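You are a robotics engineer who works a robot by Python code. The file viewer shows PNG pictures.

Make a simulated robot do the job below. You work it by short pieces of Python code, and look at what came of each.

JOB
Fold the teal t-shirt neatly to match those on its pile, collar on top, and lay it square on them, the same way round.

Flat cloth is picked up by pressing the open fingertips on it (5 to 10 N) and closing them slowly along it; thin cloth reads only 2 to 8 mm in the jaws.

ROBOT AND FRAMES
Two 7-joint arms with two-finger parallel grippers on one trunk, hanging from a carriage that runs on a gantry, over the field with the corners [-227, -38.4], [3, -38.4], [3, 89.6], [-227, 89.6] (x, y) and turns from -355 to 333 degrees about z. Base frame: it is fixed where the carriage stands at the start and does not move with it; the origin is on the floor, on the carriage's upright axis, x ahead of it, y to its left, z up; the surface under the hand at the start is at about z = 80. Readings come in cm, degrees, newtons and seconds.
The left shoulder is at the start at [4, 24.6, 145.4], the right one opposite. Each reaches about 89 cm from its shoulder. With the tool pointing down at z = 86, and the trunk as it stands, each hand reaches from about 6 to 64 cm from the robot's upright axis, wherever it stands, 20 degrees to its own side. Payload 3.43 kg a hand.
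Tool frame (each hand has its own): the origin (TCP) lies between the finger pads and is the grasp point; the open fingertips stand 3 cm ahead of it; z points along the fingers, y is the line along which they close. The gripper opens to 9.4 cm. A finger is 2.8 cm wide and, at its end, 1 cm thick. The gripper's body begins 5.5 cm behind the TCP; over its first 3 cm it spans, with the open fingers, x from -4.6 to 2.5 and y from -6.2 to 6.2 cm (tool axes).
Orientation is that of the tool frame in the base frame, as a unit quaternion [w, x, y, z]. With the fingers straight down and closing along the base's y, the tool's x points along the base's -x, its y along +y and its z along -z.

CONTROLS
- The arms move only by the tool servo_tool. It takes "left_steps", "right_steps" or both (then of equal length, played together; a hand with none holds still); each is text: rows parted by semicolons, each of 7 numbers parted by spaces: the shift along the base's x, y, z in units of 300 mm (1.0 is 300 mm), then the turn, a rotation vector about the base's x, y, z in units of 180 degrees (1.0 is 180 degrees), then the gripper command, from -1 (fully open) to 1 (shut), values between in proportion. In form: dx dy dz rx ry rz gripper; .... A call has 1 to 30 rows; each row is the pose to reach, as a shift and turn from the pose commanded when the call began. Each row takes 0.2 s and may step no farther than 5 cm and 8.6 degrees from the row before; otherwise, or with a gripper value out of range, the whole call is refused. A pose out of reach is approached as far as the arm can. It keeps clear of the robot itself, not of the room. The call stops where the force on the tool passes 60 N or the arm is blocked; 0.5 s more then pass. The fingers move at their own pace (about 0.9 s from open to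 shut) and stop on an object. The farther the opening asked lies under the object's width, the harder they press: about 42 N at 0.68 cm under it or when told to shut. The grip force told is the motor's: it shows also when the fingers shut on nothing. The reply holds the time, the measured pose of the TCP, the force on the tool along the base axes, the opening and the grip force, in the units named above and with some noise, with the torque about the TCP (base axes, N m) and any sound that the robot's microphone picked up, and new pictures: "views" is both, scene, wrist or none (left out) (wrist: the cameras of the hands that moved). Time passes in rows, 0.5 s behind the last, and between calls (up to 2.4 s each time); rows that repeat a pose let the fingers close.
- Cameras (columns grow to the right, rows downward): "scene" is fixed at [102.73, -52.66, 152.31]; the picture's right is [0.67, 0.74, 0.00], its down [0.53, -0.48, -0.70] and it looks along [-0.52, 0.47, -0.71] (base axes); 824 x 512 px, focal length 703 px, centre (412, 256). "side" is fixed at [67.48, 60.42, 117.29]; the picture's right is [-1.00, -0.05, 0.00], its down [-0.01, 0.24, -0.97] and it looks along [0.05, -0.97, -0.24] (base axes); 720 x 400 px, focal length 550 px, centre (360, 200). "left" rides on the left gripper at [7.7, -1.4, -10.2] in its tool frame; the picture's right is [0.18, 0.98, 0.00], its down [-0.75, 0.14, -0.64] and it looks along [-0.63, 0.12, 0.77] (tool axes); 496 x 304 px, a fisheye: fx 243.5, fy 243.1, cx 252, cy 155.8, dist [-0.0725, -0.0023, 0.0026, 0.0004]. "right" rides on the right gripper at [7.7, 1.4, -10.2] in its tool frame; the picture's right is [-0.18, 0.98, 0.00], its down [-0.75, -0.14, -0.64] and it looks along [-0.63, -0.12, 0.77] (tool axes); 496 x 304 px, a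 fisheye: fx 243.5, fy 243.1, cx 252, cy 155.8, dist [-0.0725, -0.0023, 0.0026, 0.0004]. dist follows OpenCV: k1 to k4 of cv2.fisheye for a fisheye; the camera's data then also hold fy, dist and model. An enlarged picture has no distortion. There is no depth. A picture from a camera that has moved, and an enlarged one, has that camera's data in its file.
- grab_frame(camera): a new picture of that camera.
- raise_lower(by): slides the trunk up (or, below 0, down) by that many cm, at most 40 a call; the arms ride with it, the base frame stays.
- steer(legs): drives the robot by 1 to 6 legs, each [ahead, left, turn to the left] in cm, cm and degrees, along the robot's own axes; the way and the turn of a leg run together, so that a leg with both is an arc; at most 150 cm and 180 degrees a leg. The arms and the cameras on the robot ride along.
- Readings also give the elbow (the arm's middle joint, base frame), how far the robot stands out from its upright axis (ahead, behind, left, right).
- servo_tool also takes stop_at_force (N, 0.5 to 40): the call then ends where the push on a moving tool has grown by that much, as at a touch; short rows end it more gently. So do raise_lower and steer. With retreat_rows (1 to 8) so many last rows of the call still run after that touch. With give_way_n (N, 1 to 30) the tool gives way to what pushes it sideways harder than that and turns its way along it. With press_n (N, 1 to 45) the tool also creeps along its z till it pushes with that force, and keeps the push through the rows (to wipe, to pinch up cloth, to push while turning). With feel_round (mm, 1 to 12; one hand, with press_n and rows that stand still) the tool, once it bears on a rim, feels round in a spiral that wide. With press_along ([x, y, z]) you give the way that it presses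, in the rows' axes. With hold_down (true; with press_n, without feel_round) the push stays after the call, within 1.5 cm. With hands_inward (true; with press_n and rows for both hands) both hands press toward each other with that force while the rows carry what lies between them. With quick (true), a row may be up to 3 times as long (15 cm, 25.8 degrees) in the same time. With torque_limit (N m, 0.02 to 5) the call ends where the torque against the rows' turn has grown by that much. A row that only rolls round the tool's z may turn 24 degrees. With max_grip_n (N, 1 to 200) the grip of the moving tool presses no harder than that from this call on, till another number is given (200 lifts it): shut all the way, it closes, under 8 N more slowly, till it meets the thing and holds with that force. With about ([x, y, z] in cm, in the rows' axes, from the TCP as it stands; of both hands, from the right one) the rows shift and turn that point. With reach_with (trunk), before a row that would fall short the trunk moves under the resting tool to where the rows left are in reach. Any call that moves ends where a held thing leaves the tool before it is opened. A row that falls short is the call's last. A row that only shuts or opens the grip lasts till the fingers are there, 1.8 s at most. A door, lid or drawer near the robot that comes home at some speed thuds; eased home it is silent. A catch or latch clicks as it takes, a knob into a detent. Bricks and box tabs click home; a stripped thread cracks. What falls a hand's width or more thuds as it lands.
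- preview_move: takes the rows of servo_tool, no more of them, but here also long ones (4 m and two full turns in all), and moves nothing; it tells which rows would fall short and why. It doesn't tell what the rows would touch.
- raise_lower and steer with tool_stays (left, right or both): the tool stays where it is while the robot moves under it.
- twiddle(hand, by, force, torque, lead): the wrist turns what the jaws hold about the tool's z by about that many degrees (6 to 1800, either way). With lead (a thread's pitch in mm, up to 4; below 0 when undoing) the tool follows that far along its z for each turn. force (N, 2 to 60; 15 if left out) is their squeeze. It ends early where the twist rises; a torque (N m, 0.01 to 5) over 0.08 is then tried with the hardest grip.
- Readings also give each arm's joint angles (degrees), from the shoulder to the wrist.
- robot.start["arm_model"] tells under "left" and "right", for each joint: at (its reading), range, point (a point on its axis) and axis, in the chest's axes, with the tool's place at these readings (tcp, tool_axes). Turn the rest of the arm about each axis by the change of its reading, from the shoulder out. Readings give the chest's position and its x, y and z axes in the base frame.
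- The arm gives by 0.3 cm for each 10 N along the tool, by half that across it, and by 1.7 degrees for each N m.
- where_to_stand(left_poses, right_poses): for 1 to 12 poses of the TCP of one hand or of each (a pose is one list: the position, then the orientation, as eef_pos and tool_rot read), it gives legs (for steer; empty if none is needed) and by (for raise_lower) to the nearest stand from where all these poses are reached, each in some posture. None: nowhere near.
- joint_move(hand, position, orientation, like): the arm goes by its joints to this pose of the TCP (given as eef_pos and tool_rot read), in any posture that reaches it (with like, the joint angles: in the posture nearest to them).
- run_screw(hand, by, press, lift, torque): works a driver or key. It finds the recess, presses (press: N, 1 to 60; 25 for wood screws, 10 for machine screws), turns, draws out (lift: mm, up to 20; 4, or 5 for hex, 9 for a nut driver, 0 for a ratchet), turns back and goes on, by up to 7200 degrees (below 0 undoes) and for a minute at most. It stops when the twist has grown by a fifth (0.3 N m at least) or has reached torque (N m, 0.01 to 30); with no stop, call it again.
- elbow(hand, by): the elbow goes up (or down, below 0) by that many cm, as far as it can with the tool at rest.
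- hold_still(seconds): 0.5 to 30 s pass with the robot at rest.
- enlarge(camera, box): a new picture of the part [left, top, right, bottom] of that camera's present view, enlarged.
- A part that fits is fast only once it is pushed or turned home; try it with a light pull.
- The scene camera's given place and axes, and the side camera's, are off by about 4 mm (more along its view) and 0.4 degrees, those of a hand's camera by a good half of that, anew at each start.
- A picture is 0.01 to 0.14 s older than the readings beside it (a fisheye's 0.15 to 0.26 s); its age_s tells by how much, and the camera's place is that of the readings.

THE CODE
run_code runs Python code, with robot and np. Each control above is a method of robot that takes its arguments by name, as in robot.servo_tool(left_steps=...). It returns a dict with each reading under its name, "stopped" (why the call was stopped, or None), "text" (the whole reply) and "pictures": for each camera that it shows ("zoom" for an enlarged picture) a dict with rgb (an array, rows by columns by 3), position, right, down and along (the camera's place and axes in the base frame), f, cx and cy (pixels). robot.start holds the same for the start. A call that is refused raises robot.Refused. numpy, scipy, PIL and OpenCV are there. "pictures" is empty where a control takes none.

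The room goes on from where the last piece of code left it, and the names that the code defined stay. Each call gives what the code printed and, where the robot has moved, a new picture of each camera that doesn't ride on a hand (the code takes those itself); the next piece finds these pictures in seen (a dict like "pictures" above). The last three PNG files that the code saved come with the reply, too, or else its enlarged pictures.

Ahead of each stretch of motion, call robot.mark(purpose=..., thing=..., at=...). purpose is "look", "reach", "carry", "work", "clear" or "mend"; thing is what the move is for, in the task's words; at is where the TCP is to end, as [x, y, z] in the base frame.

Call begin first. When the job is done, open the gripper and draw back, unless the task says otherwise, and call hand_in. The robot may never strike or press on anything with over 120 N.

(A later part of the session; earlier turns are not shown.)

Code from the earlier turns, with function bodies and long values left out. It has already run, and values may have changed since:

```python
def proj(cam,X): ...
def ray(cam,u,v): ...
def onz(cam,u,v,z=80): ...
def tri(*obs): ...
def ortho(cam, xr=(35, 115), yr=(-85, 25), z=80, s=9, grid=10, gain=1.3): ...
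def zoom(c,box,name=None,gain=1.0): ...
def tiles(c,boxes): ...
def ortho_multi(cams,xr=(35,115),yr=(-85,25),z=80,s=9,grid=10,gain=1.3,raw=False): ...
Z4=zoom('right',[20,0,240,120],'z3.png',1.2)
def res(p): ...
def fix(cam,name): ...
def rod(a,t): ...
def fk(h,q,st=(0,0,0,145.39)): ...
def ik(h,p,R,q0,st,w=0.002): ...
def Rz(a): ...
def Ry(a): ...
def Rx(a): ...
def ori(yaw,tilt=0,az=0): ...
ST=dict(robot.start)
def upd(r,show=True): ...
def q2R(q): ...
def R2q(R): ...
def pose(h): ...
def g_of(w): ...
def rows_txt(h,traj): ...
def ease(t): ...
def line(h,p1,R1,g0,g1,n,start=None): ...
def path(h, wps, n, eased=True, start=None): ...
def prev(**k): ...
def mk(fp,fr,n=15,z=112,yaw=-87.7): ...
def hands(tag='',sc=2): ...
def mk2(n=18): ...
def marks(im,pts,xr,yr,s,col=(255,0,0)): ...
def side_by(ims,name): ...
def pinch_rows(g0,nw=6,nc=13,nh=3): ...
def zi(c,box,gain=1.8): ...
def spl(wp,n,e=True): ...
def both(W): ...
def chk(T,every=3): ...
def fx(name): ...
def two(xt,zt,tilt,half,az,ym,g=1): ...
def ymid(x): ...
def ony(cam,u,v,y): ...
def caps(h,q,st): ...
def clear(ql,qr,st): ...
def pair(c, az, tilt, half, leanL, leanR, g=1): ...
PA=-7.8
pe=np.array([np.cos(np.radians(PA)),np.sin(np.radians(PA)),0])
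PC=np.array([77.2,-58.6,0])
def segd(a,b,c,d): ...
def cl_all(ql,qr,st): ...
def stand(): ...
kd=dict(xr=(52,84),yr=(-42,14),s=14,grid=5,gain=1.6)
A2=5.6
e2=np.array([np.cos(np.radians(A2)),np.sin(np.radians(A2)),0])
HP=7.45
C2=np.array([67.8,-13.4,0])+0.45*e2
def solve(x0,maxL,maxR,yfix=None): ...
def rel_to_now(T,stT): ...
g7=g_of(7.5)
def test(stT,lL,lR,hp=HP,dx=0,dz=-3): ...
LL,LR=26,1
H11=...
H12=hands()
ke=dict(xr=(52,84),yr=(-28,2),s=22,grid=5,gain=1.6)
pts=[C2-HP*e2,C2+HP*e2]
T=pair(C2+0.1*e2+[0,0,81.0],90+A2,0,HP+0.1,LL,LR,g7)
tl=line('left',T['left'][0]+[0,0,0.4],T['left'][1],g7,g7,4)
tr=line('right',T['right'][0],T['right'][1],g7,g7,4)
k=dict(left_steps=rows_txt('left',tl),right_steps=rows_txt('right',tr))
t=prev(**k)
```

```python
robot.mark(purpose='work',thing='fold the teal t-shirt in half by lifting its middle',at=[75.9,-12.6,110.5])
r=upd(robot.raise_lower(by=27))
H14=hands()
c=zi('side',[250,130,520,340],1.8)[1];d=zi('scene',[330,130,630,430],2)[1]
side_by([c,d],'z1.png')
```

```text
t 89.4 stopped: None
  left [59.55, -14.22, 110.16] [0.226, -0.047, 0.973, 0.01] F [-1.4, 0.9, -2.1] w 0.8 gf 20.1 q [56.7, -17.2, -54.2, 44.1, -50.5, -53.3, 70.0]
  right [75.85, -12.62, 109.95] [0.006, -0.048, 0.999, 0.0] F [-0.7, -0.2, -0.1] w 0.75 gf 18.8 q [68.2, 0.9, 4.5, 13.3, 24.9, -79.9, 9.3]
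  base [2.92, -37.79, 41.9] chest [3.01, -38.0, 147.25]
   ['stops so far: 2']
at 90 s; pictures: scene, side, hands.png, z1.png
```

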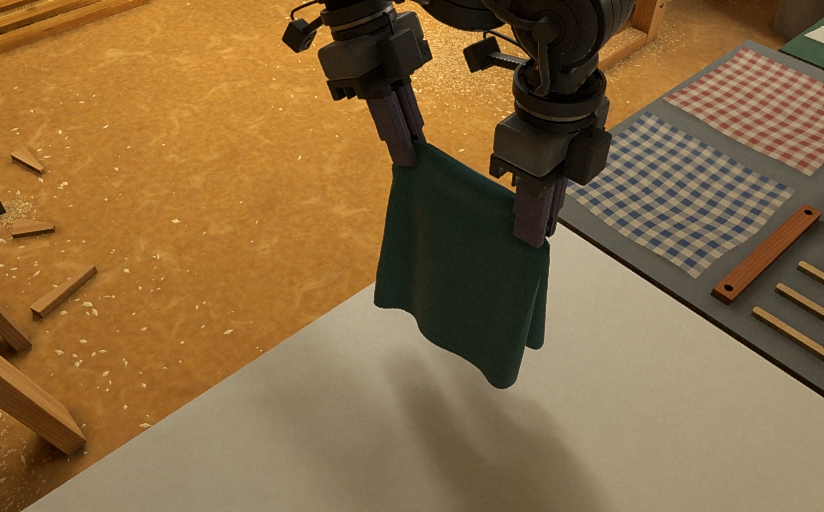

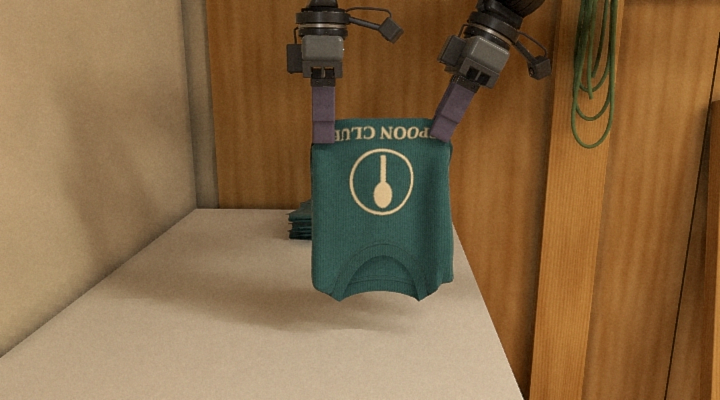

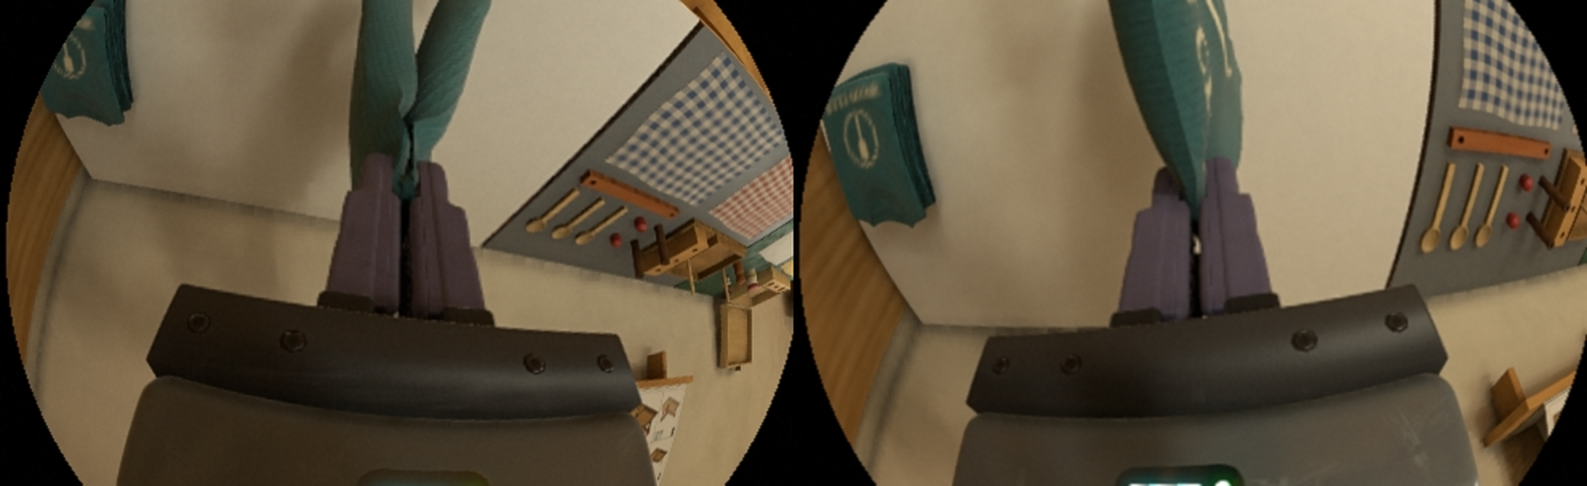

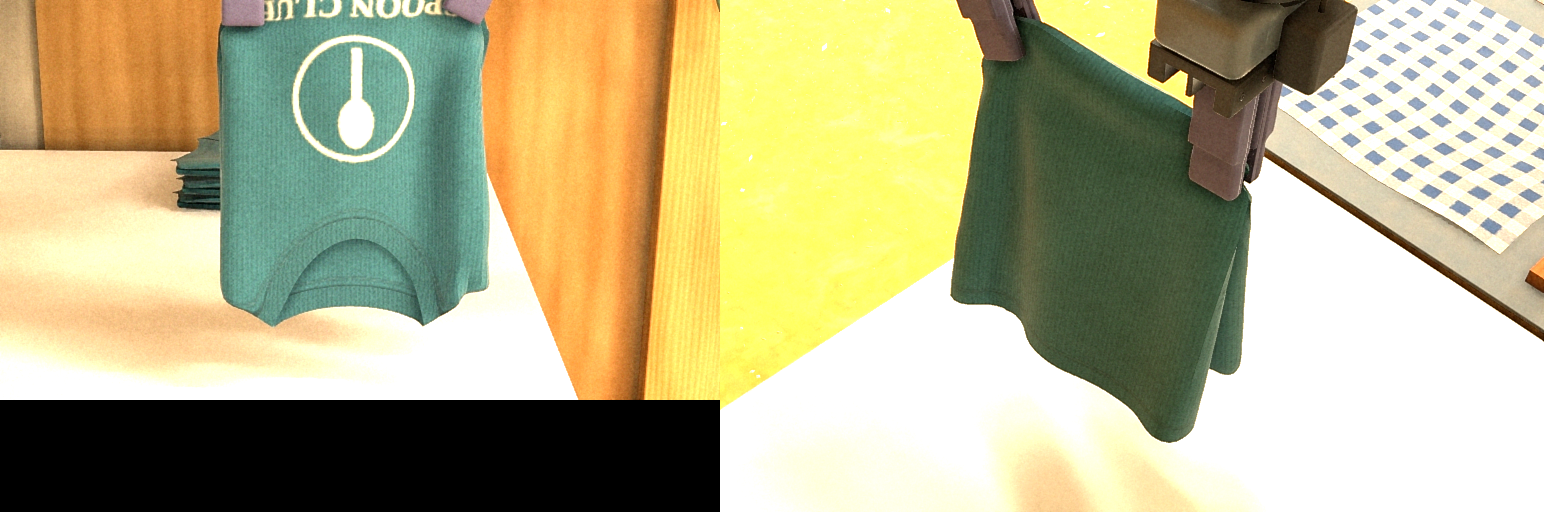

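```python
sd,sc=fx('side'),fx('scene')
print('shoulder B',tri((sd,314,289),(sc,538,349)))
for uv in[(338,301),(420,301),(379,291),(452,281),(381,181)]: print(uv,ony(sd,*uv,-10.5))
for uv in[(377,306),(503,388),(440,345)]: print(uv,onz(sc,*uv,86.3))
pl,Rl=pose('left');pr,Rr=pose('right');Tl=pl+3*Rl[:,2];Tr=pr+3*Rr[:,2];print(Tl,Tr)
cm=(Tl+Tr)/2;az0=90+np.degrees(np.arctan2((Tr-Tl)[1],(Tr-Tl)[0]));print(cm,az0)
REL={'left':(Rz(-az0)@(pl-cm),Rz(-az0)@Rl),'right':(Rz(-az0)@(pr-cm),Rz(-az0)@Rr)}
def pk(x,y,z,az,tilt,g=1):
    F=Rz(az)@Ry(-tilt);return {h:(np.array([x,y,z])+F@REL[h][0],F@REL[h][1],g) for h in REL}
def sim(Ts,st,q,show=4):
    q=dict(q)
    for i,T in enumerate(Ts):
        s=st[i] if isinstance(st,list) else st;es=[]
        for h in q:
            q[h],e,er=ik(h,T[h][0],T[h][1],q[h],s);es.append(round(e,1))
        if i%show==show-1 or i==len(Ts)-1 or max(es)>0.1: print(i+1,q['left'],q['right'],es,clear(q['left'],q['right'],s)[0],'elbR',fk('right',q['right'],s)[2][3])
    return q
def qnow(): return {h:np.array(ST[h+'_joint angles'],float) for h in('left','right')}
sn=stand();PSI=-12.6;dpsi=sn[2]-PSI
pn=np.array([-pe[1],pe[0],0])
def onpile(s,z,tilt,g=1,lat=-0.35,az=PA):
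    c=PC+s*pe+lat*pn;return pk(c[0],c[1],z,az,tilt,g)
cB=PC+0*pe-0.35*pn;cA=np.array([sn[0],sn[1],0])+Rz(dpsi)@(cB-np.array([sn[0],sn[1],0]));print(cA)
n=18;ss=ease(np.arange(1,n+1)/n)
Ta=[pk(cm[0]+(cA[0]-cm[0])*s**1.3,cm[1]+(cA[1]-cm[1])*s,cm[2]+(111-cm[2])*s,az0+(PA+dpsi-az0)*s,55*s**1.3) for s in ss]
q=sim(Ta,sn,qnow(),3)
print('trunk');zs=np.linspace(sn[3],120,10)[1:]
q=sim([onpile(0,111,55)]*9,[(sn[0],sn[1],PSI,z) for z in zs],q,3)
stP=(sn[0],sn[1],PSI,120)
print('out');q=sim([onpile(15*s,111-2.5*s,55+17*s) for s in ease(np.arange(1,11)/10)],stP,q,5)
Wl=spl([[15,108.5,72],[13,105.5,70],[9,103.8,67],[1,96,64],[-9.3,86.8,62],[-15,88,62]],28)
print('lay');q=sim([onpile(*w) for w in Wl],stP,q,4)
def kk(Ts): return dict(left_steps=rows_txt('left',[t['left'] for t in Ts]),right_steps=rows_txt('right',[t['right'] for t in Ts]))
print(prev(**kk(Ta)))
```

```text
shoulder B (array([77.4, -9.4, 87.2]), [array([ 0.9, -0.2]), array([1. , 0.6])])
(338, 301) [ 74.4 -10.5  84.9]
(420, 301) [ 63.  -10.5  85.1]
(379, 291) [ 68.7 -10.5  86.5]
(452, 281) [ 58.7 -10.5  88.2]
(381, 181) [ 68.5 -10.5 102.1]
(377, 306) [ 59.6 -18.4  86.3]
(503, 388) [ 77.8 -15.7  86.3]
(440, 345) [ 69.  -16.8  86.3]
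[ 60.9 -14.1 107.5] [ 75.9 -12.6 107. ]
[ 68.4 -13.4 107.2] 95.62626327040529
[63.1 10.2  0. ]
3 [ 58.6 -14.1 -54.8  44.5 -53.1 -50.6  65.2] [ 68.9   0.3   7.   12.7  22.2 -78.1  17.1] [np.float64(0.0), np.float64(0.0)] (4.1, 'l5', 'fore') elbR [ 47.2 -32.2 138. ]
6 [ 61.1  -8.4 -58.7  47.8 -54.2 -47.3  57.1] [ 64.1  -3.7  13.7  24.1  32.3 -76.9  14.7] [np.float64(0.0), np.float64(0.0)] (5.2, 'l5', 'fore') elbR [ 45.1 -31.4 135.2]
9 [ 63.1   0.4 -66.1  55.4 -49.8 -43.2  46. ] [ 56.3 -11.1  20.9  41.7  38.3 -72.1  15.2] [np.float64(0.0), np.float64(0.0)] (5.6, 'body', 'cam') elbR [ 40.7 -29.9 131.1]
12 [ 64.9  10.6 -75.4  63.6 -37.7 -37.3  32.2] [ 49.3 -21.6  28.9  56.7  35.6 -60.2  19.3] [np.float64(0.0), np.float64(0.0)] (5.6, 'body', 'cam') elbR [ 34.5 -28.  128.4]
15 [ 66.1  18.5 -83.5  67.3 -22.2 -29.2  18.3] [ 37.4 -22.   16.6  65.8  18.5 -50.8  48.3] [np.float64(0.0), np.float64(0.0)] (5.6, 'body', 'cam') elbR [ 30.6 -30.4 123.8]
18 [ 66.1  22.1 -87.8  66.5 -11.7 -21.7   9.5] [ 33.1 -22.    9.6  66.4  17.3 -39.9  58.6] [np.float64(0.0), np.float64(0.0)] (5.6, 'body', 'cam') elbR [ 29.  -31.3 122.5]
trunk
3 [ 72.7  25.8 -82.9  75.3 -23.1 -26.   14.9] [ 36.5 -21.7   3.8  74.8  26.4 -51.5  55.4] [np.float64(0.0), np.float64(0.0)] (5.6, 'body', 'cam') elbR [ 25.  -55.5 114.7]
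6 [ 79.7  26.8 -77.6  78.9 -35.5 -27.1  21.1] [ 43.7 -19.2  -2.6  78.2  36.7 -62.4  52.7] [np.float64(0.0), np.float64(0.0)] (5.6, 'body', 'cam') elbR [ 27.7 -57.2 108.1]
9 [ 87.5  25.4 -72.8  77.7 -47.2 -25.5  26.4] [ 53.7 -15.2  -8.9  77.1  45.1 -73.   52.3] [np.float64(0.0), np.float64(0.0)] (5.6, 'body', 'cam') elbR [ 31.  -59.9 103.2]
out
5 [ 86.2  20.1 -78.3  62.1 -30.  -19.8  12.1] [ 58.  -20.    5.6  61.4  25.6 -51.4  59.7] [np.float64(0.0), np.float64(0.0)] (5.6, 'body', 'cam') elbR [ 32.1 -58.2 105.7]
10 [ 85.3   6.6 -83.1  32.2 -15.1  -4.9   1.3] [ 71.7 -15.6  12.9  28.6  12.6 -25.2  69.9] [np.float64(0.0), np.float64(0.0)] (5.6, 'body', 'cam') elbR [ 34.7 -61.7 112.6]
lay
4 [ 82.6  11.3 -83.   42.2 -15.1  -9.8   2.7] [ 63.8 -17.4  12.   40.   13.8 -30.3  67.4] [np.float64(0.0), np.float64(0.0)] (5.6, 'body', 'cam') elbR [ 33.4 -60.3 108.4]
8 [ 80.   19.9 -82.3  61.  -18.  -19.4   6.9] [ 51.9 -20.3   8.6  60.   18.1 -41.1  62.3] [np.float64(0.0), np.float64(0.0)] (5.6, 'body', 'cam') elbR [ 30.4 -57.7 102.7]
12 [ 75.4  25.3 -83.9  73.4 -15.3 -26.    8.4] [ 40.3 -22.    6.2  72.9  19.3 -44.4  59.3] [np.float64(0.0), np.float64(0.0)] (5.6, 'body', 'cam') elbR [ 26.5 -55.8  98. ]
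16 [ 70.2  29.2 -87.1  82.8  -9.3 -31.5   7.6] [ 28.3 -22.    3.2  82.9  17.8 -44.8  59.8] [np.float64(0.0), np.float64(0.0)] (5.6, 'body', 'cam') elbR [ 21.5 -54.5  93.8]
20 [ 65.4  31.6 -91.4  89.1  -1.3 -35.7   4.8] [ 17.4 -22.    1.6  90.1  14.9 -43.   60.8] [np.float64(0.0), np.float64(0.0)] (5.6, 'body', 'cam') elbR [ 16.4 -53.3  90.9]
24 [ 63.6  34.7 -93.9  98.1   3.4 -41.5   2.4] [  8.8 -22.   -1.3  99.7  15.1 -44.7  60.2] [np.float64(0.0), np.float64(0.0)] (5.6, 'body', 'cam') elbR [ 12.  -52.2  89.5]
28 [ 63.2  37.1 -95.  105.7   5.7 -46.6   0.9] [  3.1 -22.   -4.3 107.7  17.1 -47.3  58.5] [np.float64(0.0), np.float64(0.0)] (5.6, 'body', 'cam') elbR [  9.1 -51.4  88.9]
every row is in reach
at 91 s; pictures: scene, side
```

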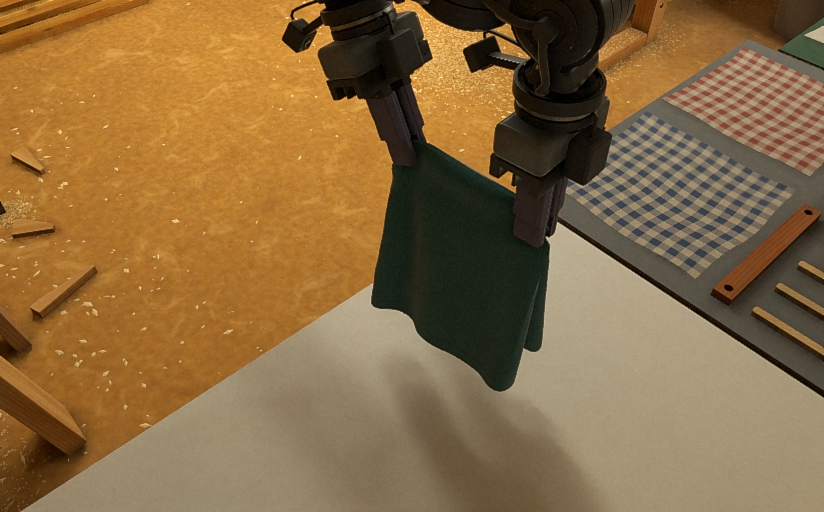

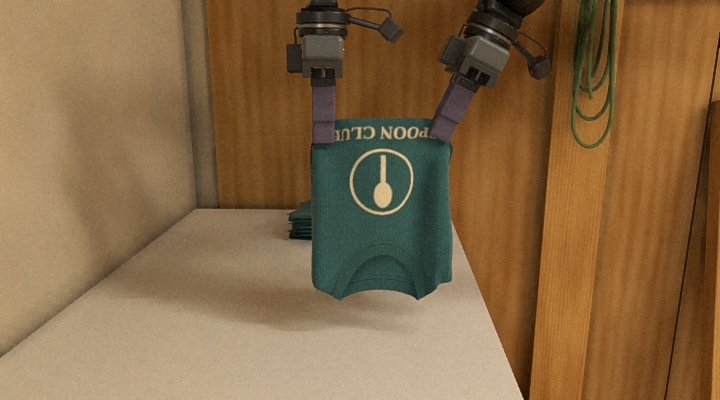

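```python
PSI=-12.0;dpsi=sn[2]-PSI
cB=np.array([63.0,-59.3,0]);cA=np.array([sn[0],sn[1],0])+Rz(dpsi)@(cB-np.array([sn[0],sn[1],0]));print(cA)
n=18;ss=ease(np.arange(1,n+1)/n)
Ta=[pk(cm[0]+(cA[0]-cm[0])*s**1.3,cm[1]+(cA[1]-cm[1])*s,cm[2]+(110.5-cm[2])*s,az0+(PA+dpsi-az0)*s,58*s**1.2) for s in ss]
q=sim(Ta,sn,qnow(),3)
print('trunk');zs=np.linspace(sn[3],120,10)[1:]
q=sim([pk(cB[0],cB[1],110.5,PA,58)]*9,[(sn[0],sn[1],PSI,z) for z in zs],q,3)
stP=(sn[0],sn[1],PSI,120);cE=PC+15.5*pe-0.35*pn
print('out');q=sim([pk(*(cB+(cE-cB)*s)[:2],110.5-2*s,PA,58+14*s) for s in ease(np.arange(1,13)/12)],stP,q,4)
print('lay');q=sim([onpile(*w) for w in Wl],stP,q,7)
print(prev(**kk(Ta)))
```

```text
[55.6 -2.1  0. ]
3 [ 57.5 -14.2 -55.9  47.2 -53.4 -52.7  67. ] [ 63.2  -1.1   7.6  24.1  36.7 -82.4   2.6] [np.float64(0.0), np.float64(0.0)] (2.0, 'l5', 'fore') elbR [ 45.8 -32.4 134.7]
6 [ 58.   -7.8 -61.   56.4 -55.8 -53.2  62.6] [ 53.3  -4.9  11.   44.6  48.5 -85.5  -1.8] [np.float64(0.0), np.float64(0.0)] (2.5, 'l5', 'fore') elbR [ 42.4 -32.6 129.5]
9 [ 59.1   2.4 -69.5  70.5 -52.3 -53.2  55.4] [ 42.8 -13.2  17.3  66.5  54.4 -81.6  -2.5] [np.float64(0.0), np.float64(0.0)] (3.8, 'l5', 'fore') elbR [ 36.3 -32.1 124.9]
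12 [ 62.9  14.7 -82.6  84.7 -37.4 -51.4  43.5] [ 26.7 -22.   19.   88.8  25.8 -73.8  27.8] [np.float64(0.0), np.float64(0.0)] (5.6, 'body', 'cam') elbR [ 27.2 -33.6 120.2]
15 [ 68.5  24.3 -98.1  93.5 -14.  -47.8  27.9] [ 12.3 -22.   10.5  98.9   8.1 -59.5  55.2] [np.float64(0.0), np.float64(0.0)] (5.6, 'body', 'cam') elbR [ 21.6 -38.1 117. ]
18 [  71.3   28.8 -107.9   96.1    3.7  -43.4   15.6] [  5.2 -22.    3.1 101.8  11.5 -47.   59.9] [np.float64(0.0), np.float64(0.0)] (5.6, 'body', 'cam') elbR [ 18.5 -40.4 116.2]
trunk
3 [ 77.1  32.6 -98.2 105.  -14.6 -46.7  24.8] [ 10.9 -18.7  -5.1 109.9  27.8 -59.7  53.1] [np.float64(0.0), np.float64(0.0)] (5.6, 'body', 'cam') elbR [ 13.  -53.9 107.3]
6 [ 83.5  33.1 -87.8 109.1 -36.4 -45.7  38.8] [ 24.   -3.8 -20.  113.2  52.1 -75.7  51.4] [np.float64(0.0), np.float64(0.0)] (5.6, 'body', 'cam') elbR [ 18.6 -63.1  99.5]
9 [ 91.8  31.3 -80.  108.9 -54.2 -40.   51.2] [ 41.3  11.8 -32.5 113.8  57.5 -93.6  64.8] [np.float64(0.0), np.float64(0.0)] (5.6, 'body', 'cam') elbR [ 24.3 -73.1  96.6]
out
4 [ 90.4  30.  -84.2  94.6 -37.6 -34.9  33.2] [ 39.9  -9.7 -13.1  97.8  41.  -73.5  57.1] [np.float64(0.0), np.float64(0.0)] (5.6, 'body', 'cam') elbR [ 26.3 -61.6  96.4]
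8 [ 89.2  20.6 -89.6  65.7 -20.7 -20.2  16.8] [ 52.3 -17.4   3.2  67.6  19.6 -49.2  65.6] [np.float64(0.0), np.float64(0.0)] (5.6, 'body', 'cam') elbR [ 30.8 -58.9 102.7]
12 [ 87.7   2.4 -92.8  25.3 -12.9   0.5   9.6] [ 72.6 -13.6   8.8  26.4  11.3 -25.   75.1] [np.float64(0.0), np.float64(0.0)] (5.6, 'body', 'cam') elbR [ 35.1 -62.3 113.1]
lay
7 [ 85.4  17.  -91.9  56.1 -15.6 -14.9  14. ] [ 53.7 -16.9   5.3  56.9  15.9 -40.8  68.7] [np.float64(0.0), np.float64(0.0)] (5.6, 'body', 'cam') elbR [ 31.2 -59.4 103.3]
14 [ 79.   26.4 -94.9  77.9 -10.8 -27.4  15.7] [ 33.6 -18.8   1.4  79.1  18.1 -46.2  64.2] [np.float64(0.0), np.float64(0.0)] (5.6, 'body', 'cam') elbR [ 24.  -56.5  95. ]
21 [  71.6   30.7 -101.7   90.5    1.6  -36.7   11.5] [ 14.7 -20.   -0.2  92.8  14.8 -43.6  63.2] [np.float64(0.0), np.float64(0.0)] (5.6, 'body', 'cam') elbR [ 15.1 -53.9  90. ]
28 [  71.2   35.4 -104.3  105.2    6.4  -46.7    8.2] [  2.9 -20.7  -4.7 108.2  17.4 -47.5  59.7] [np.float64(0.0), np.float64(0.0)] (5.6, 'body', 'cam') elbR [  9.  -52.   88.6]
every row is in reach
at 91 s; pictures: scene, side
```

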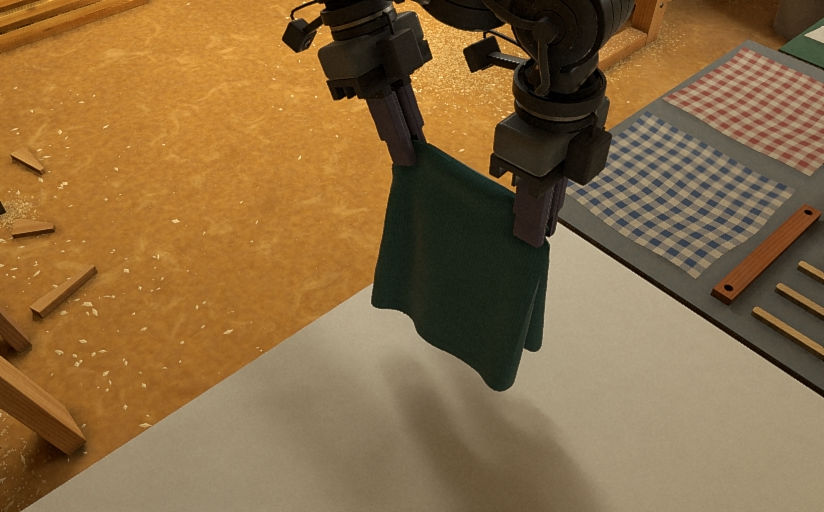

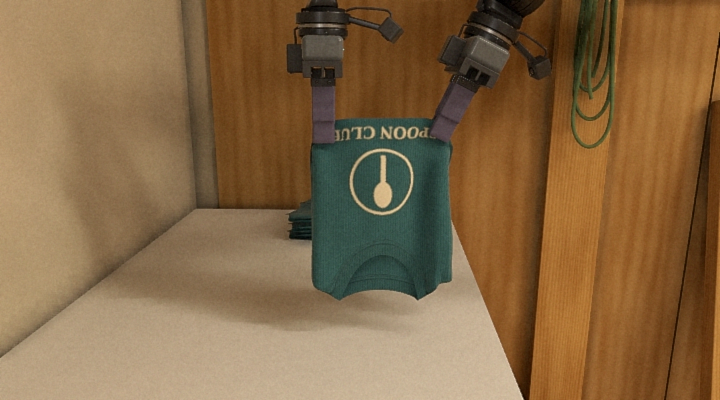

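```python
cB=np.array([70.0,-59.0,0]);cA=np.array([sn[0],sn[1],0])+Rz(dpsi)@(cB-np.array([sn[0],sn[1],0]));print(cA)
n=20;ss=ease(np.arange(1,n+1)/n)
Ta=[pk(cm[0]+(cA[0]-cm[0])*s**1.3,cm[1]+(cA[1]-cm[1])*s,cm[2]+(110.3-cm[2])*s,az0+(PA+dpsi-az0)*s,66*s**1.25) for s in ss]
q=sim(Ta,sn,qnow(),4)
print('trunk');zs=np.linspace(sn[3],122,10)[1:]
q=sim([pk(cB[0],cB[1],110.3,PA,66)]*9,[(sn[0],sn[1],PSI,z) for z in zs],q,3)
t=prev(**kk(Ta));print(t)
if 'every row' in t:
    robot.mark(purpose='carry',thing='folded teal t-shirt to its pile',at=[64,-64,88])
    r=upd(robot.servo_tool(**kk(Ta)))
    print(ST['left_elbow'],ST['right_elbow'])
    H15=hands()
```

```text
[59.4  3.8  0. ]
4 [ 58.4 -13.3 -56.7  47.  -53.4 -51.8  65.1] [ 63.9  -1.5   9.6  23.   35.1 -80.6   5.3] [np.float64(0.0), np.float64(0.0)] (2.7, 'l5', 'fore') elbR [ 45.8 -32.1 135.1]
8 [ 60.1  -4.2 -65.2  57.9 -52.6 -51.1  56.9] [ 52.8  -8.6  18.1  47.3  45.5 -79.8   1.8] [np.float64(0.0), np.float64(0.0)] (3.6, 'l5', 'fore') elbR [ 41.  -31.5 129.3]
12 [ 63.9   9.7 -81.   73.7 -37.6 -48.6  43.6] [ 39.3 -22.   27.7  73.2  31.1 -70.   15.7] [np.float64(0.0), np.float64(0.0)] (5.6, 'body', 'cam') elbR [ 31.5 -30.3 124.3]
16 [  70.4   20.7 -101.5   82.7   -7.9  -42.9   25.2] [ 21.1 -22.   16.3  85.8   1.6 -51.4  56.8] [np.float64(0.0), np.float64(0.0)] (5.6, 'body', 'cam') elbR [ 25.1 -35.3 118.7]
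20 [  72.5   24.4 -113.5   82.2   14.4  -35.4   11.7] [ 13.8 -22.    7.5  86.6   5.1 -32.8  63.7] [np.float64(0.0), np.float64(0.0)] (5.6, 'body', 'cam') elbR [ 22.1 -37.4 117.3]
trunk
3 [  79.4   29.4 -107.5   92.4    2.7  -39.3   15.6] [ 16.6 -22.    2.4  95.9  13.  -44.3  60.9] [np.float64(0.0), np.float64(0.0)] (5.6, 'body', 'cam') elbR [ 16.1 -53.1 109.6]
6 [ 85.7  32.4 -99.9  98.6 -12.3 -40.7  22.9] [ 22.9 -20.4  -3.1 101.4  24.8 -55.2  55.8] [np.float64(0.0), np.float64(0.0)] (5.6, 'body', 'cam') elbR [ 19.2 -54.4 102.4]
9 [ 92.1  33.  -92.2 100.7 -28.3 -39.2  32. ] [ 33.  -14.6 -10.7 102.9  40.  -66.5  52.1] [np.float64(0.0), np.float64(0.0)] (5.6, 'body', 'cam') elbR [ 23.6 -58.2  96.3]
every row is in reach
t 96.7 stopped: None
  left [51.14, 7.93, 111.57] [0.375, 0.418, 0.711, 0.422] F [-0.8, 0.6, -1.5] w 0.75 gf 18.7 q [72.4, 24.4, -113.6, 82.3, 14.9, -35.5, 11.5]
  right [63.09, -3.23, 111.43] [0.211, 0.317, 0.776, 0.502] F [0.8, 0.4, -0.1] w 0.7 gf 18.2 q [15.3, 0.5, -17.1, 86.3, 12.4, -35.6, 92.3]
  base [2.92, -37.79, 41.9] chest [3.0, -38.01, 147.28]
   ["left joints allow a turn about the tool's z of: [220.0, -250.0]", "right joints allow a turn about the tool's z of: [30.0, -360.0]", 'stops so far: 2']
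[4.4, 11.6, 136.4] [30.8, -45.3, 115.4]
at 97 s; pictures: scene, side, hands.png
```

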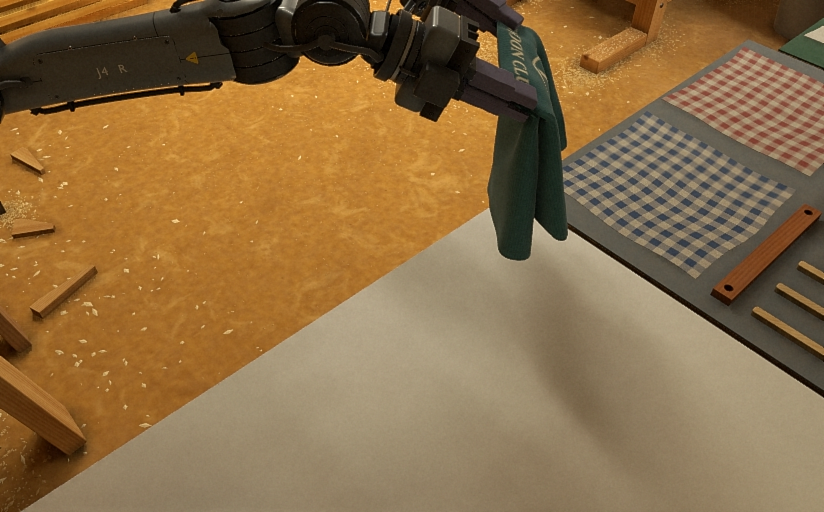

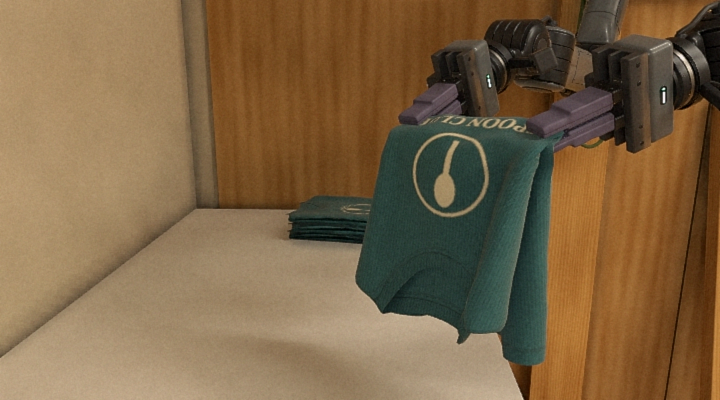

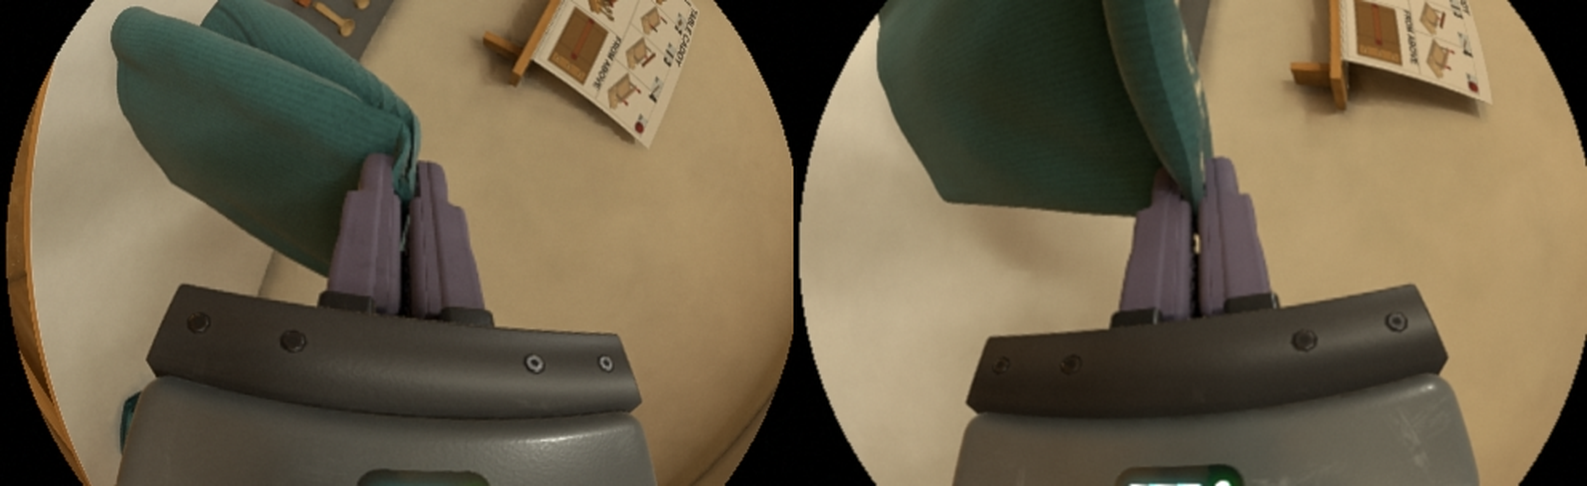

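```python
sn=stand();zs=np.linspace(sn[3],123,10)[1:]
q=sim([pk(cB[0],cB[1],110.3,PA,66)]*9,[(sn[0],sn[1],PSI,z) for z in zs],qnow(),3)
stP=(sn[0],sn[1],PSI,123);cE=PC+15.5*pe-0.35*pn
print('out');q=sim([pk(*(cB+(cE-cB)*s)[:2],110.3-2.5*s,PA,66+6*s) for s in ease(np.arange(1,13)/12)],stP,q,4)
print('lay');q=sim([onpile(*w) for w in Wl],stP,q,7)
```

```text
3 [  79.2   29.2 -107.8   92.1    3.3  -39.1   15.3] [ 18.3   0.6 -16.9  95.5  13.3 -47.6  90.4] [np.float64(0.0), np.float64(0.0)] (5.6, 'body', 'cam') elbR [ 15.1 -65.2 107.9]
6 [  85.2   32.3 -100.6   98.2  -11.   -40.7   22.2] [ 24.1   0.7 -17.5 101.5  15.8 -59.1  88.3] [np.float64(0.0), np.float64(0.0)] (5.6, 'body', 'cam') elbR [ 18.1 -65.9 101.4]
9 [ 91.3  33.1 -93.1 100.7 -26.5 -39.5  30.9] [ 32.4   1.2 -18.5 104.4  18.2 -70.2  87.4] [np.float64(0.0), np.float64(0.0)] (5.6, 'body', 'cam') elbR [ 22.1 -67.   96. ]
out
4 [ 90.4  28.8 -95.3  86.7 -19.  -31.5  23.9] [ 38.4  -3.  -14.7  89.4  13.2 -60.2  88.4] [np.float64(0.0), np.float64(0.0)] (5.6, 'body', 'cam') elbR [ 25.2 -65.3  98.4]
8 [ 88.3  18.  -97.5  59.5 -11.7 -16.6  17.3] [ 51.7  -6.3 -11.1  61.2   8.5 -43.2  91.5] [np.float64(0.0), np.float64(0.0)] (5.6, 'body', 'cam') elbR [ 30.4 -64.6 104.6]
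12 [ 85.2   0.2 -99.1  21.3  -8.2   3.   14.2] [ 71.   -8.8  -9.3  22.9   6.  -22.7  95.7] [np.float64(0.0), np.float64(0.0)] (5.6, 'body', 'cam') elbR [ 34.8 -64.1 115. ]
lay
7 [ 85.2  16.  -98.4  54.6 -11.  -13.6  17.7] [ 51.5  -6.7 -11.2  55.8   8.2 -40.8  92.2] [np.float64(0.0), np.float64(0.0)] (5.6, 'body', 'cam') elbR [ 30.3 -64.4 104.5]
14 [  79.8   24.8 -101.7   75.5   -5.8  -26.2   18.2] [ 32.5  -4.  -14.4  77.1  11.2 -46.1  90.4] [np.float64(0.0), np.float64(0.0)] (5.6, 'body', 'cam') elbR [ 22.7 -64.2  96.2]
21 [  72.6   28.3 -108.4   86.8    6.6  -35.3   13.5] [ 15.5  -1.  -17.   89.4  13.7 -42.9  89.8] [np.float64(0.0), np.float64(0.0)] (5.6, 'body', 'cam') elbR [ 13.8 -63.9  91.2]
28 [  72.6   32.9 -111.5  101.7   12.4  -45.4    9. ] [  5.    1.9 -19.9 104.8  18.7 -47.1  86.7] [np.float64(0.0), np.float64(0.0)] (5.6, 'body', 'cam') elbR [  7.5 -64.2  89.5]
at 97 s; pictures: none, as the robot has not moved
```

```python
r=upd(robot.raise_lower(by=-25.3,tool_stays='both'))
sn=stand()
def after_turn(p): 
    c=np.array([sn[0],sn[1],0]);return c+Rz(PSI-sn[2])@(np.array(p)-c)
print(ST['stands out'],after_turn(ST['right_elbow']),after_turn(ST['left_elbow']),after_turn(ST['right_eef_pos']))
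for uv in[(0,133),(0,155),(200,210),(385,270)]:
    print(uv,ray(Z4,*uv))
sd=fx('side')
for uv in[(551,170),(606,172),(538,370),(590,370)]: print(uv,ony(sd,*uv,-76))
for uv in[(0,133),(200,205)]:
    d=ray(Z4,*uv);print('stud edge at x=28.6',Z4['position']+d*(28.6-Z4['position'][0])/d[0])
```

```text
t 101.7 stopped: None
  left [51.18, 7.96, 111.64] [0.374, 0.419, 0.712, 0.421] F [-1.1, 1.5, -1.9] w 0.75 gf 18.4 q [92.4, 33.0, -92.8, 100.8, -27.9, -39.2, 32.4]
  right [63.1, -3.27, 111.57] [0.211, 0.317, 0.776, 0.502] F [0.2, 0.6, -1.2] w 0.7 gf 18.4 q [33.8, 1.7, -19.3, 104.5, 19.6, -71.5, 86.8]
  base [2.92, -37.79, 41.9] chest [3.01, -38.0, 122.16]
   ['stops so far: 2']
[71.0, 9.0, 47.0, 31.0] [ 22.6 -67.3  95.6] [ 44.8  -5.5 123.3] [ 66.5 -66.1 111.6]
(0, 133) [-0.3 -0.7 -0.6]
(0, 155) [-0.3 -0.7 -0.6]
(200, 210) [-0.3 -0.6 -0.8]
(385, 270) [-0.1 -0.3 -0.9]
(551, 170) [ 27.2 -76.   91.1]
(606, 172) [ 13.8 -76.   90.7]
(538, 370) [ 26.2 -76.   35.6]
(590, 370) [ 12.4 -76.   36. ]
stud edge at x=28.6 [ 28.6 -74.3  87.7]
stud edge at x=28.6 [ 28.6 -74.8  69.9]
at 102 s; pictures: scene, side
```

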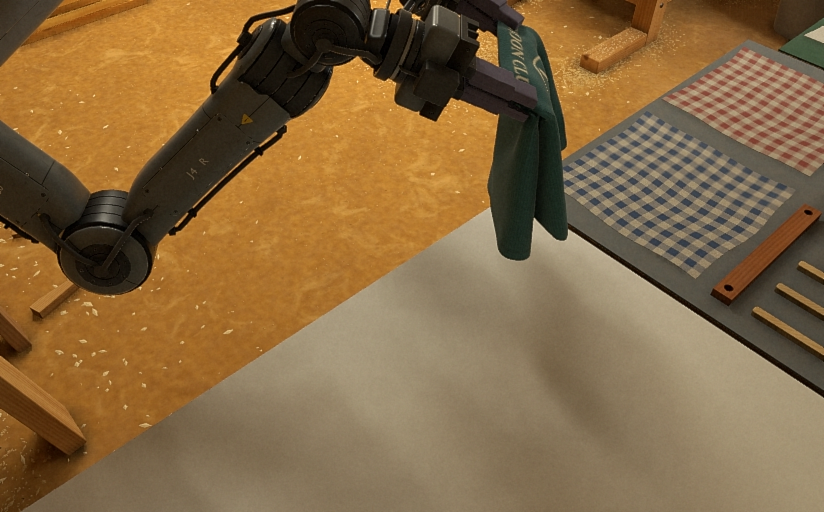

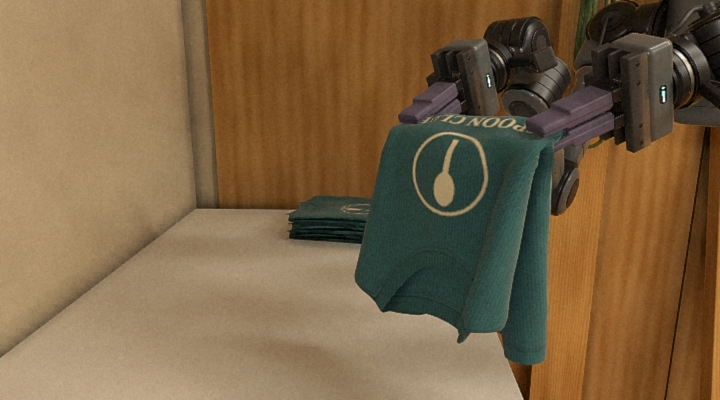

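```python
zi('side',[530,0,660,170],1.4)[1].save('z1.png')
r=upd(robot.elbow(hand='right',by=-3))
print(ST['stands out'],ST['right_elbow'],after_turn(ST['right_elbow']))
```

```text
t 102.4 stopped: None
  left [51.18, 7.95, 111.54] [0.374, 0.419, 0.712, 0.421] F [-1.4, 1.6, -1.2] w 0.75 gf 19.0 q [92.3, 33.0, -92.8, 100.8, -27.8, -39.3, 32.3]
  right [63.1, -3.27, 111.5] [0.211, 0.317, 0.776, 0.502] F [0.2, 0.6, -1.2] w 0.7 gf 18.3 q [33.7, 1.7, -19.3, 104.5, 19.6, -71.4, 86.8]
  base [2.92, -37.79, 41.9] chest [3.0, -38.01, 122.16]
   ['right hand out of reach, approached as far as the arm can: row 1', 'stops so far: 2']
[71.0, 9.0, 47.0, 31.0] [38.2, -39.4, 95.6] [ 22.6 -67.3  95.6]
at 102 s; pictures: scene, side, z1.png
```

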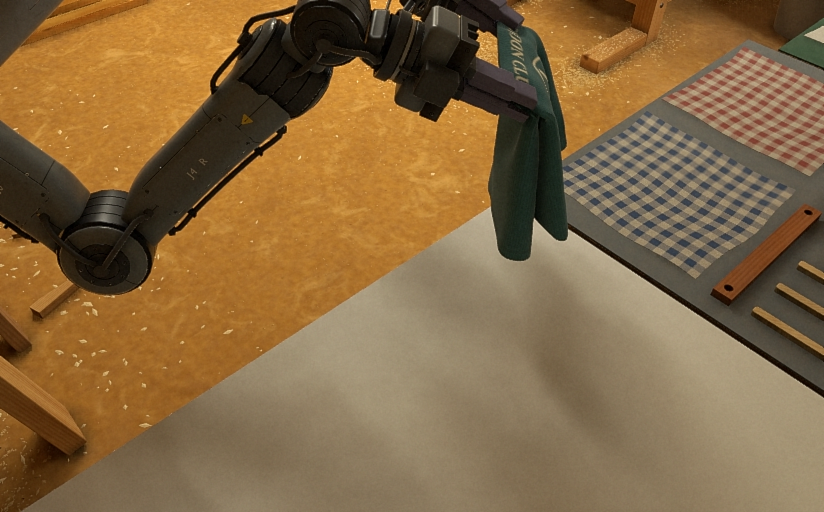

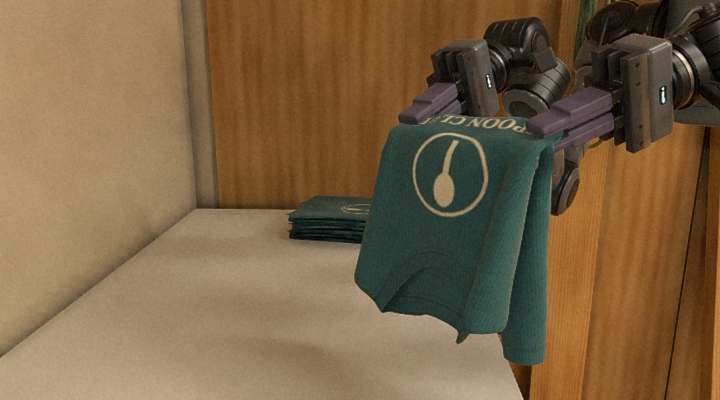

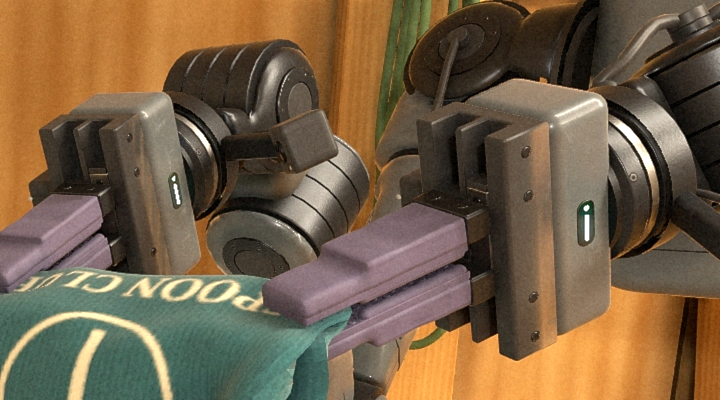

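```python
r=upd(robot.steer(legs=[[0,0,-44.0]]))
print(ST['right_elbow'],ST['stands out'])
sn=stand();PSI=-12.0
def centre():
    pl,Rl=pose('left');pr,Rr=pose('right');Tl=pl+3*Rl[:,2];Tr=pr+3*Rr[:,2]
    return (Tl+Tr)/2,90+np.degrees(np.arctan2((Tr-Tl)[1],(Tr-Tl)[0])),np.linalg.norm(Tr-Tl)
c0,a0,dd=centre();print(c0,a0,dd)
cE=PC+15.3*pe-0.35*pn;c=np.array([sn[0],sn[1],0]);cN=c+Rz(sn[2]-PSI)@(cE-c);print(cN)
ss=ease(np.arange(1,15)/14)
Tb=[pk(c0[0]+(cN[0]-c0[0])*s,c0[1]+(cN[1]-c0[1])*s,c0[2]+(108.7-c0[2])*s,PA+sn[2]-PSI,66+5*s) for s in ss]
q=sim(Tb,sn,qnow(),4);print(prev(**kk(Tb)))
H16=hands()
```

```text
t 104.7 stopped: None
  left [69.58, -38.9, 111.53] [0.506, 0.656, 0.501, 0.249] F [-0.7, 2.1, -1.3] w 0.75 gf 18.6 q [92.3, 33.0, -92.9, 100.8, -27.7, -39.4, 32.3]
  right [70.24, -55.24, 111.49] [0.385, 0.587, 0.599, 0.386] F [0.9, -0.1, -0.8] w 0.7 gf 17.9 q [33.5, 1.5, -19.1, 104.5, 19.3, -71.3, 86.7]
  base [3.07, -38.17, -2.3] chest [3.0, -38.05, 122.16]
   ['stops so far: 2']
[27.1, -63.6, 95.5] [71.0, 9.0, 47.0, 31.0]
[ 72.5 -47.7 110.4] 3.41470768126662 15.092523434300919
[ 94.9 -45.6   0. ]
4 [ 91.8  29.6 -94.5  89.7 -22.2 -32.9  26.6] [ 38.1  -2.7 -14.8  92.9  14.5 -63.8  87.1] [np.float64(0.0), np.float64(0.0)] (5.6, 'body', 'cam') elbR [ 29.3 -61.3  97.4]
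8 [ 90.5  21.9 -96.3  68.9 -15.9 -21.2  20.2] [ 48.4  -6.  -11.3  71.1  10.  -50.9  89.3] [np.float64(0.0), np.float64(0.0)] (5.6, 'body', 'cam') elbR [ 33.3 -59.7 102.1]
12 [ 88.5   9.6 -97.6  40.8 -12.   -6.3  16. ] [ 62.8  -8.1  -8.9  42.2   7.2 -35.1  92.4] [np.float64(0.0), np.float64(0.0)] (5.6, 'body', 'cam') elbR [ 37.4 -58.8 109.6]
14 [ 87.4   2.2 -98.4  25.3 -11.    1.6  14.9] [ 70.7  -8.9  -8.3  26.8   6.3 -27.2  94.2] [np.float64(0.0), np.float64(0.0)] (5.6, 'body', 'cam') elbR [ 38.8 -58.4 114. ]
every row is in reach
at 105 s; pictures: scene, side, hands.png
```

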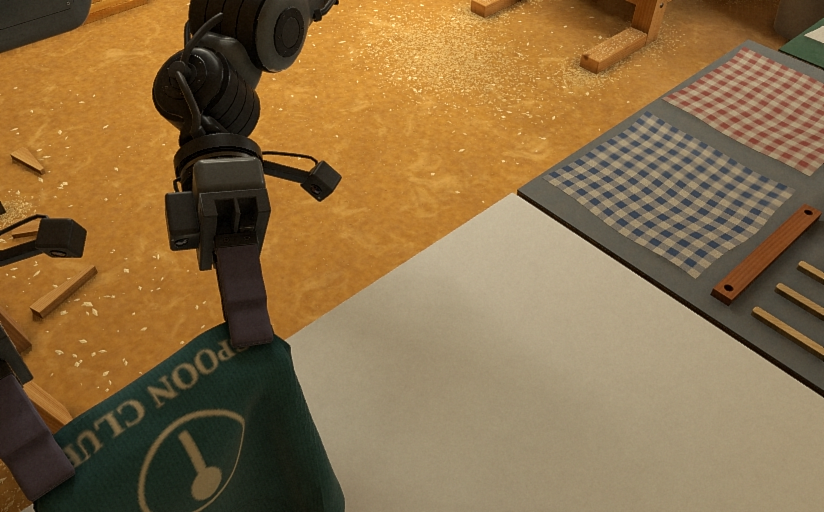

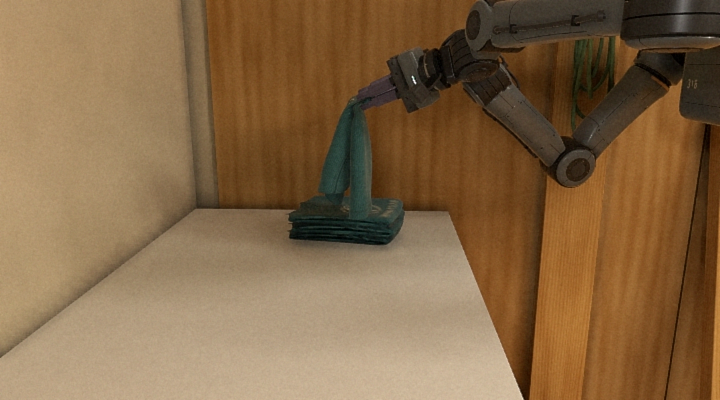

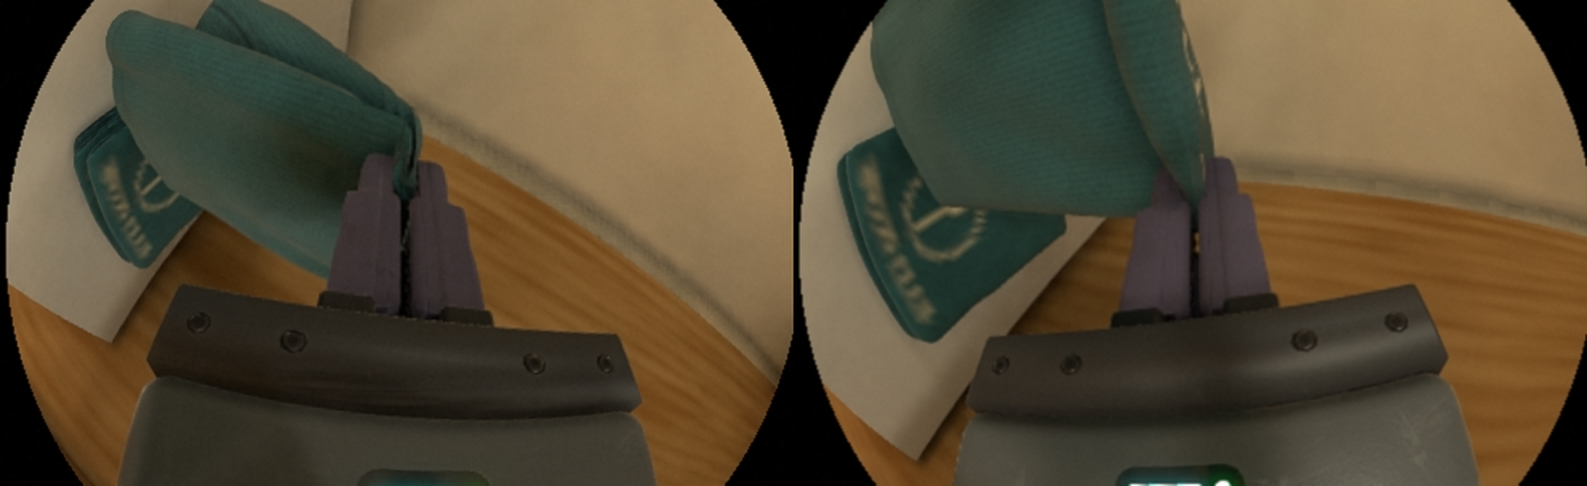

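```python
kp=dict(xr=(58,98),yr=(-80,-40),s=18,grid=5,gain=1.8)
side_by([ortho_multi([H16['left'],zoom('left',[30,50,160,180])],z=84.7,**kp),ortho_multi([H16['right'],zoom('right',[10,70,180,230])],z=84.7,**kp)],'o1.png')
r=upd(robot.servo_tool(**kk(Tb)))
print(ST['right_elbow'],ST['stands out'])
if not r['stopped']:
    r=upd(robot.steer(legs=[[0,0,float(PSI-stand()[2])]]))
    print(ST['right_elbow'],centre())
    H17=hands()
    vS,a=zi('side',[220,80,440,260],1.7);a.save('z1.png')
```

```text
t 110.7 stopped: None
  left [91.84, -36.82, 109.69] [0.524, 0.646, 0.481, 0.278] F [-0.7, 1.9, -2.2] w 0.75 gf 17.8 q [87.0, 2.8, -96.3, 26.0, -11.6, 0.6, 13.2]
  right [92.54, -53.16, 109.6] [0.407, 0.57, 0.582, 0.413] F [1.2, -0.7, -1.8] w 0.7 gf 18.0 q [71.0, -9.3, -7.9, 26.1, 6.7, -26.9, 93.6]
  base [3.07, -38.17, -2.3] chest [3.01, -38.0, 122.2]
   ["left joints allow a turn about the tool's z of: [230.0, -360.0]", "right joints allow a turn about the tool's z of: [220.0, -360.0]", 'stops so far: 2']
[38.7, -58.3, 114.3] [94.0, 9.0, 31.0, 31.0]
t 111.6 stopped: None
  left [90.66, -52.28, 109.66] [0.546, 0.684, 0.424, 0.232] F [0.4, 2.3, -2.7] w 0.75 gf 18.4 q [87.0, 2.7, -96.3, 26.0, -11.7, 0.4, 13.2]
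  right [88.55, -68.52, 109.6] [0.441, 0.617, 0.531, 0.377] F [1.0, -1.3, -2.0] w 0.7 gf 17.7 q [70.9, -9.2, -7.8, 26.3, 6.5, -26.9, 93.5]
  base [3.32, -38.01, -12.3] chest [2.97, -38.13, 122.2]
   ['stops so far: 2']
[34.7, -64.2, 114.2] (array([ 92.2, -61.4, 108.7]), np.float64(-6.266540913751484), np.float64(15.111544041806))
at 112 s; pictures: scene, side, o1.png, hands.png, z1.png
```

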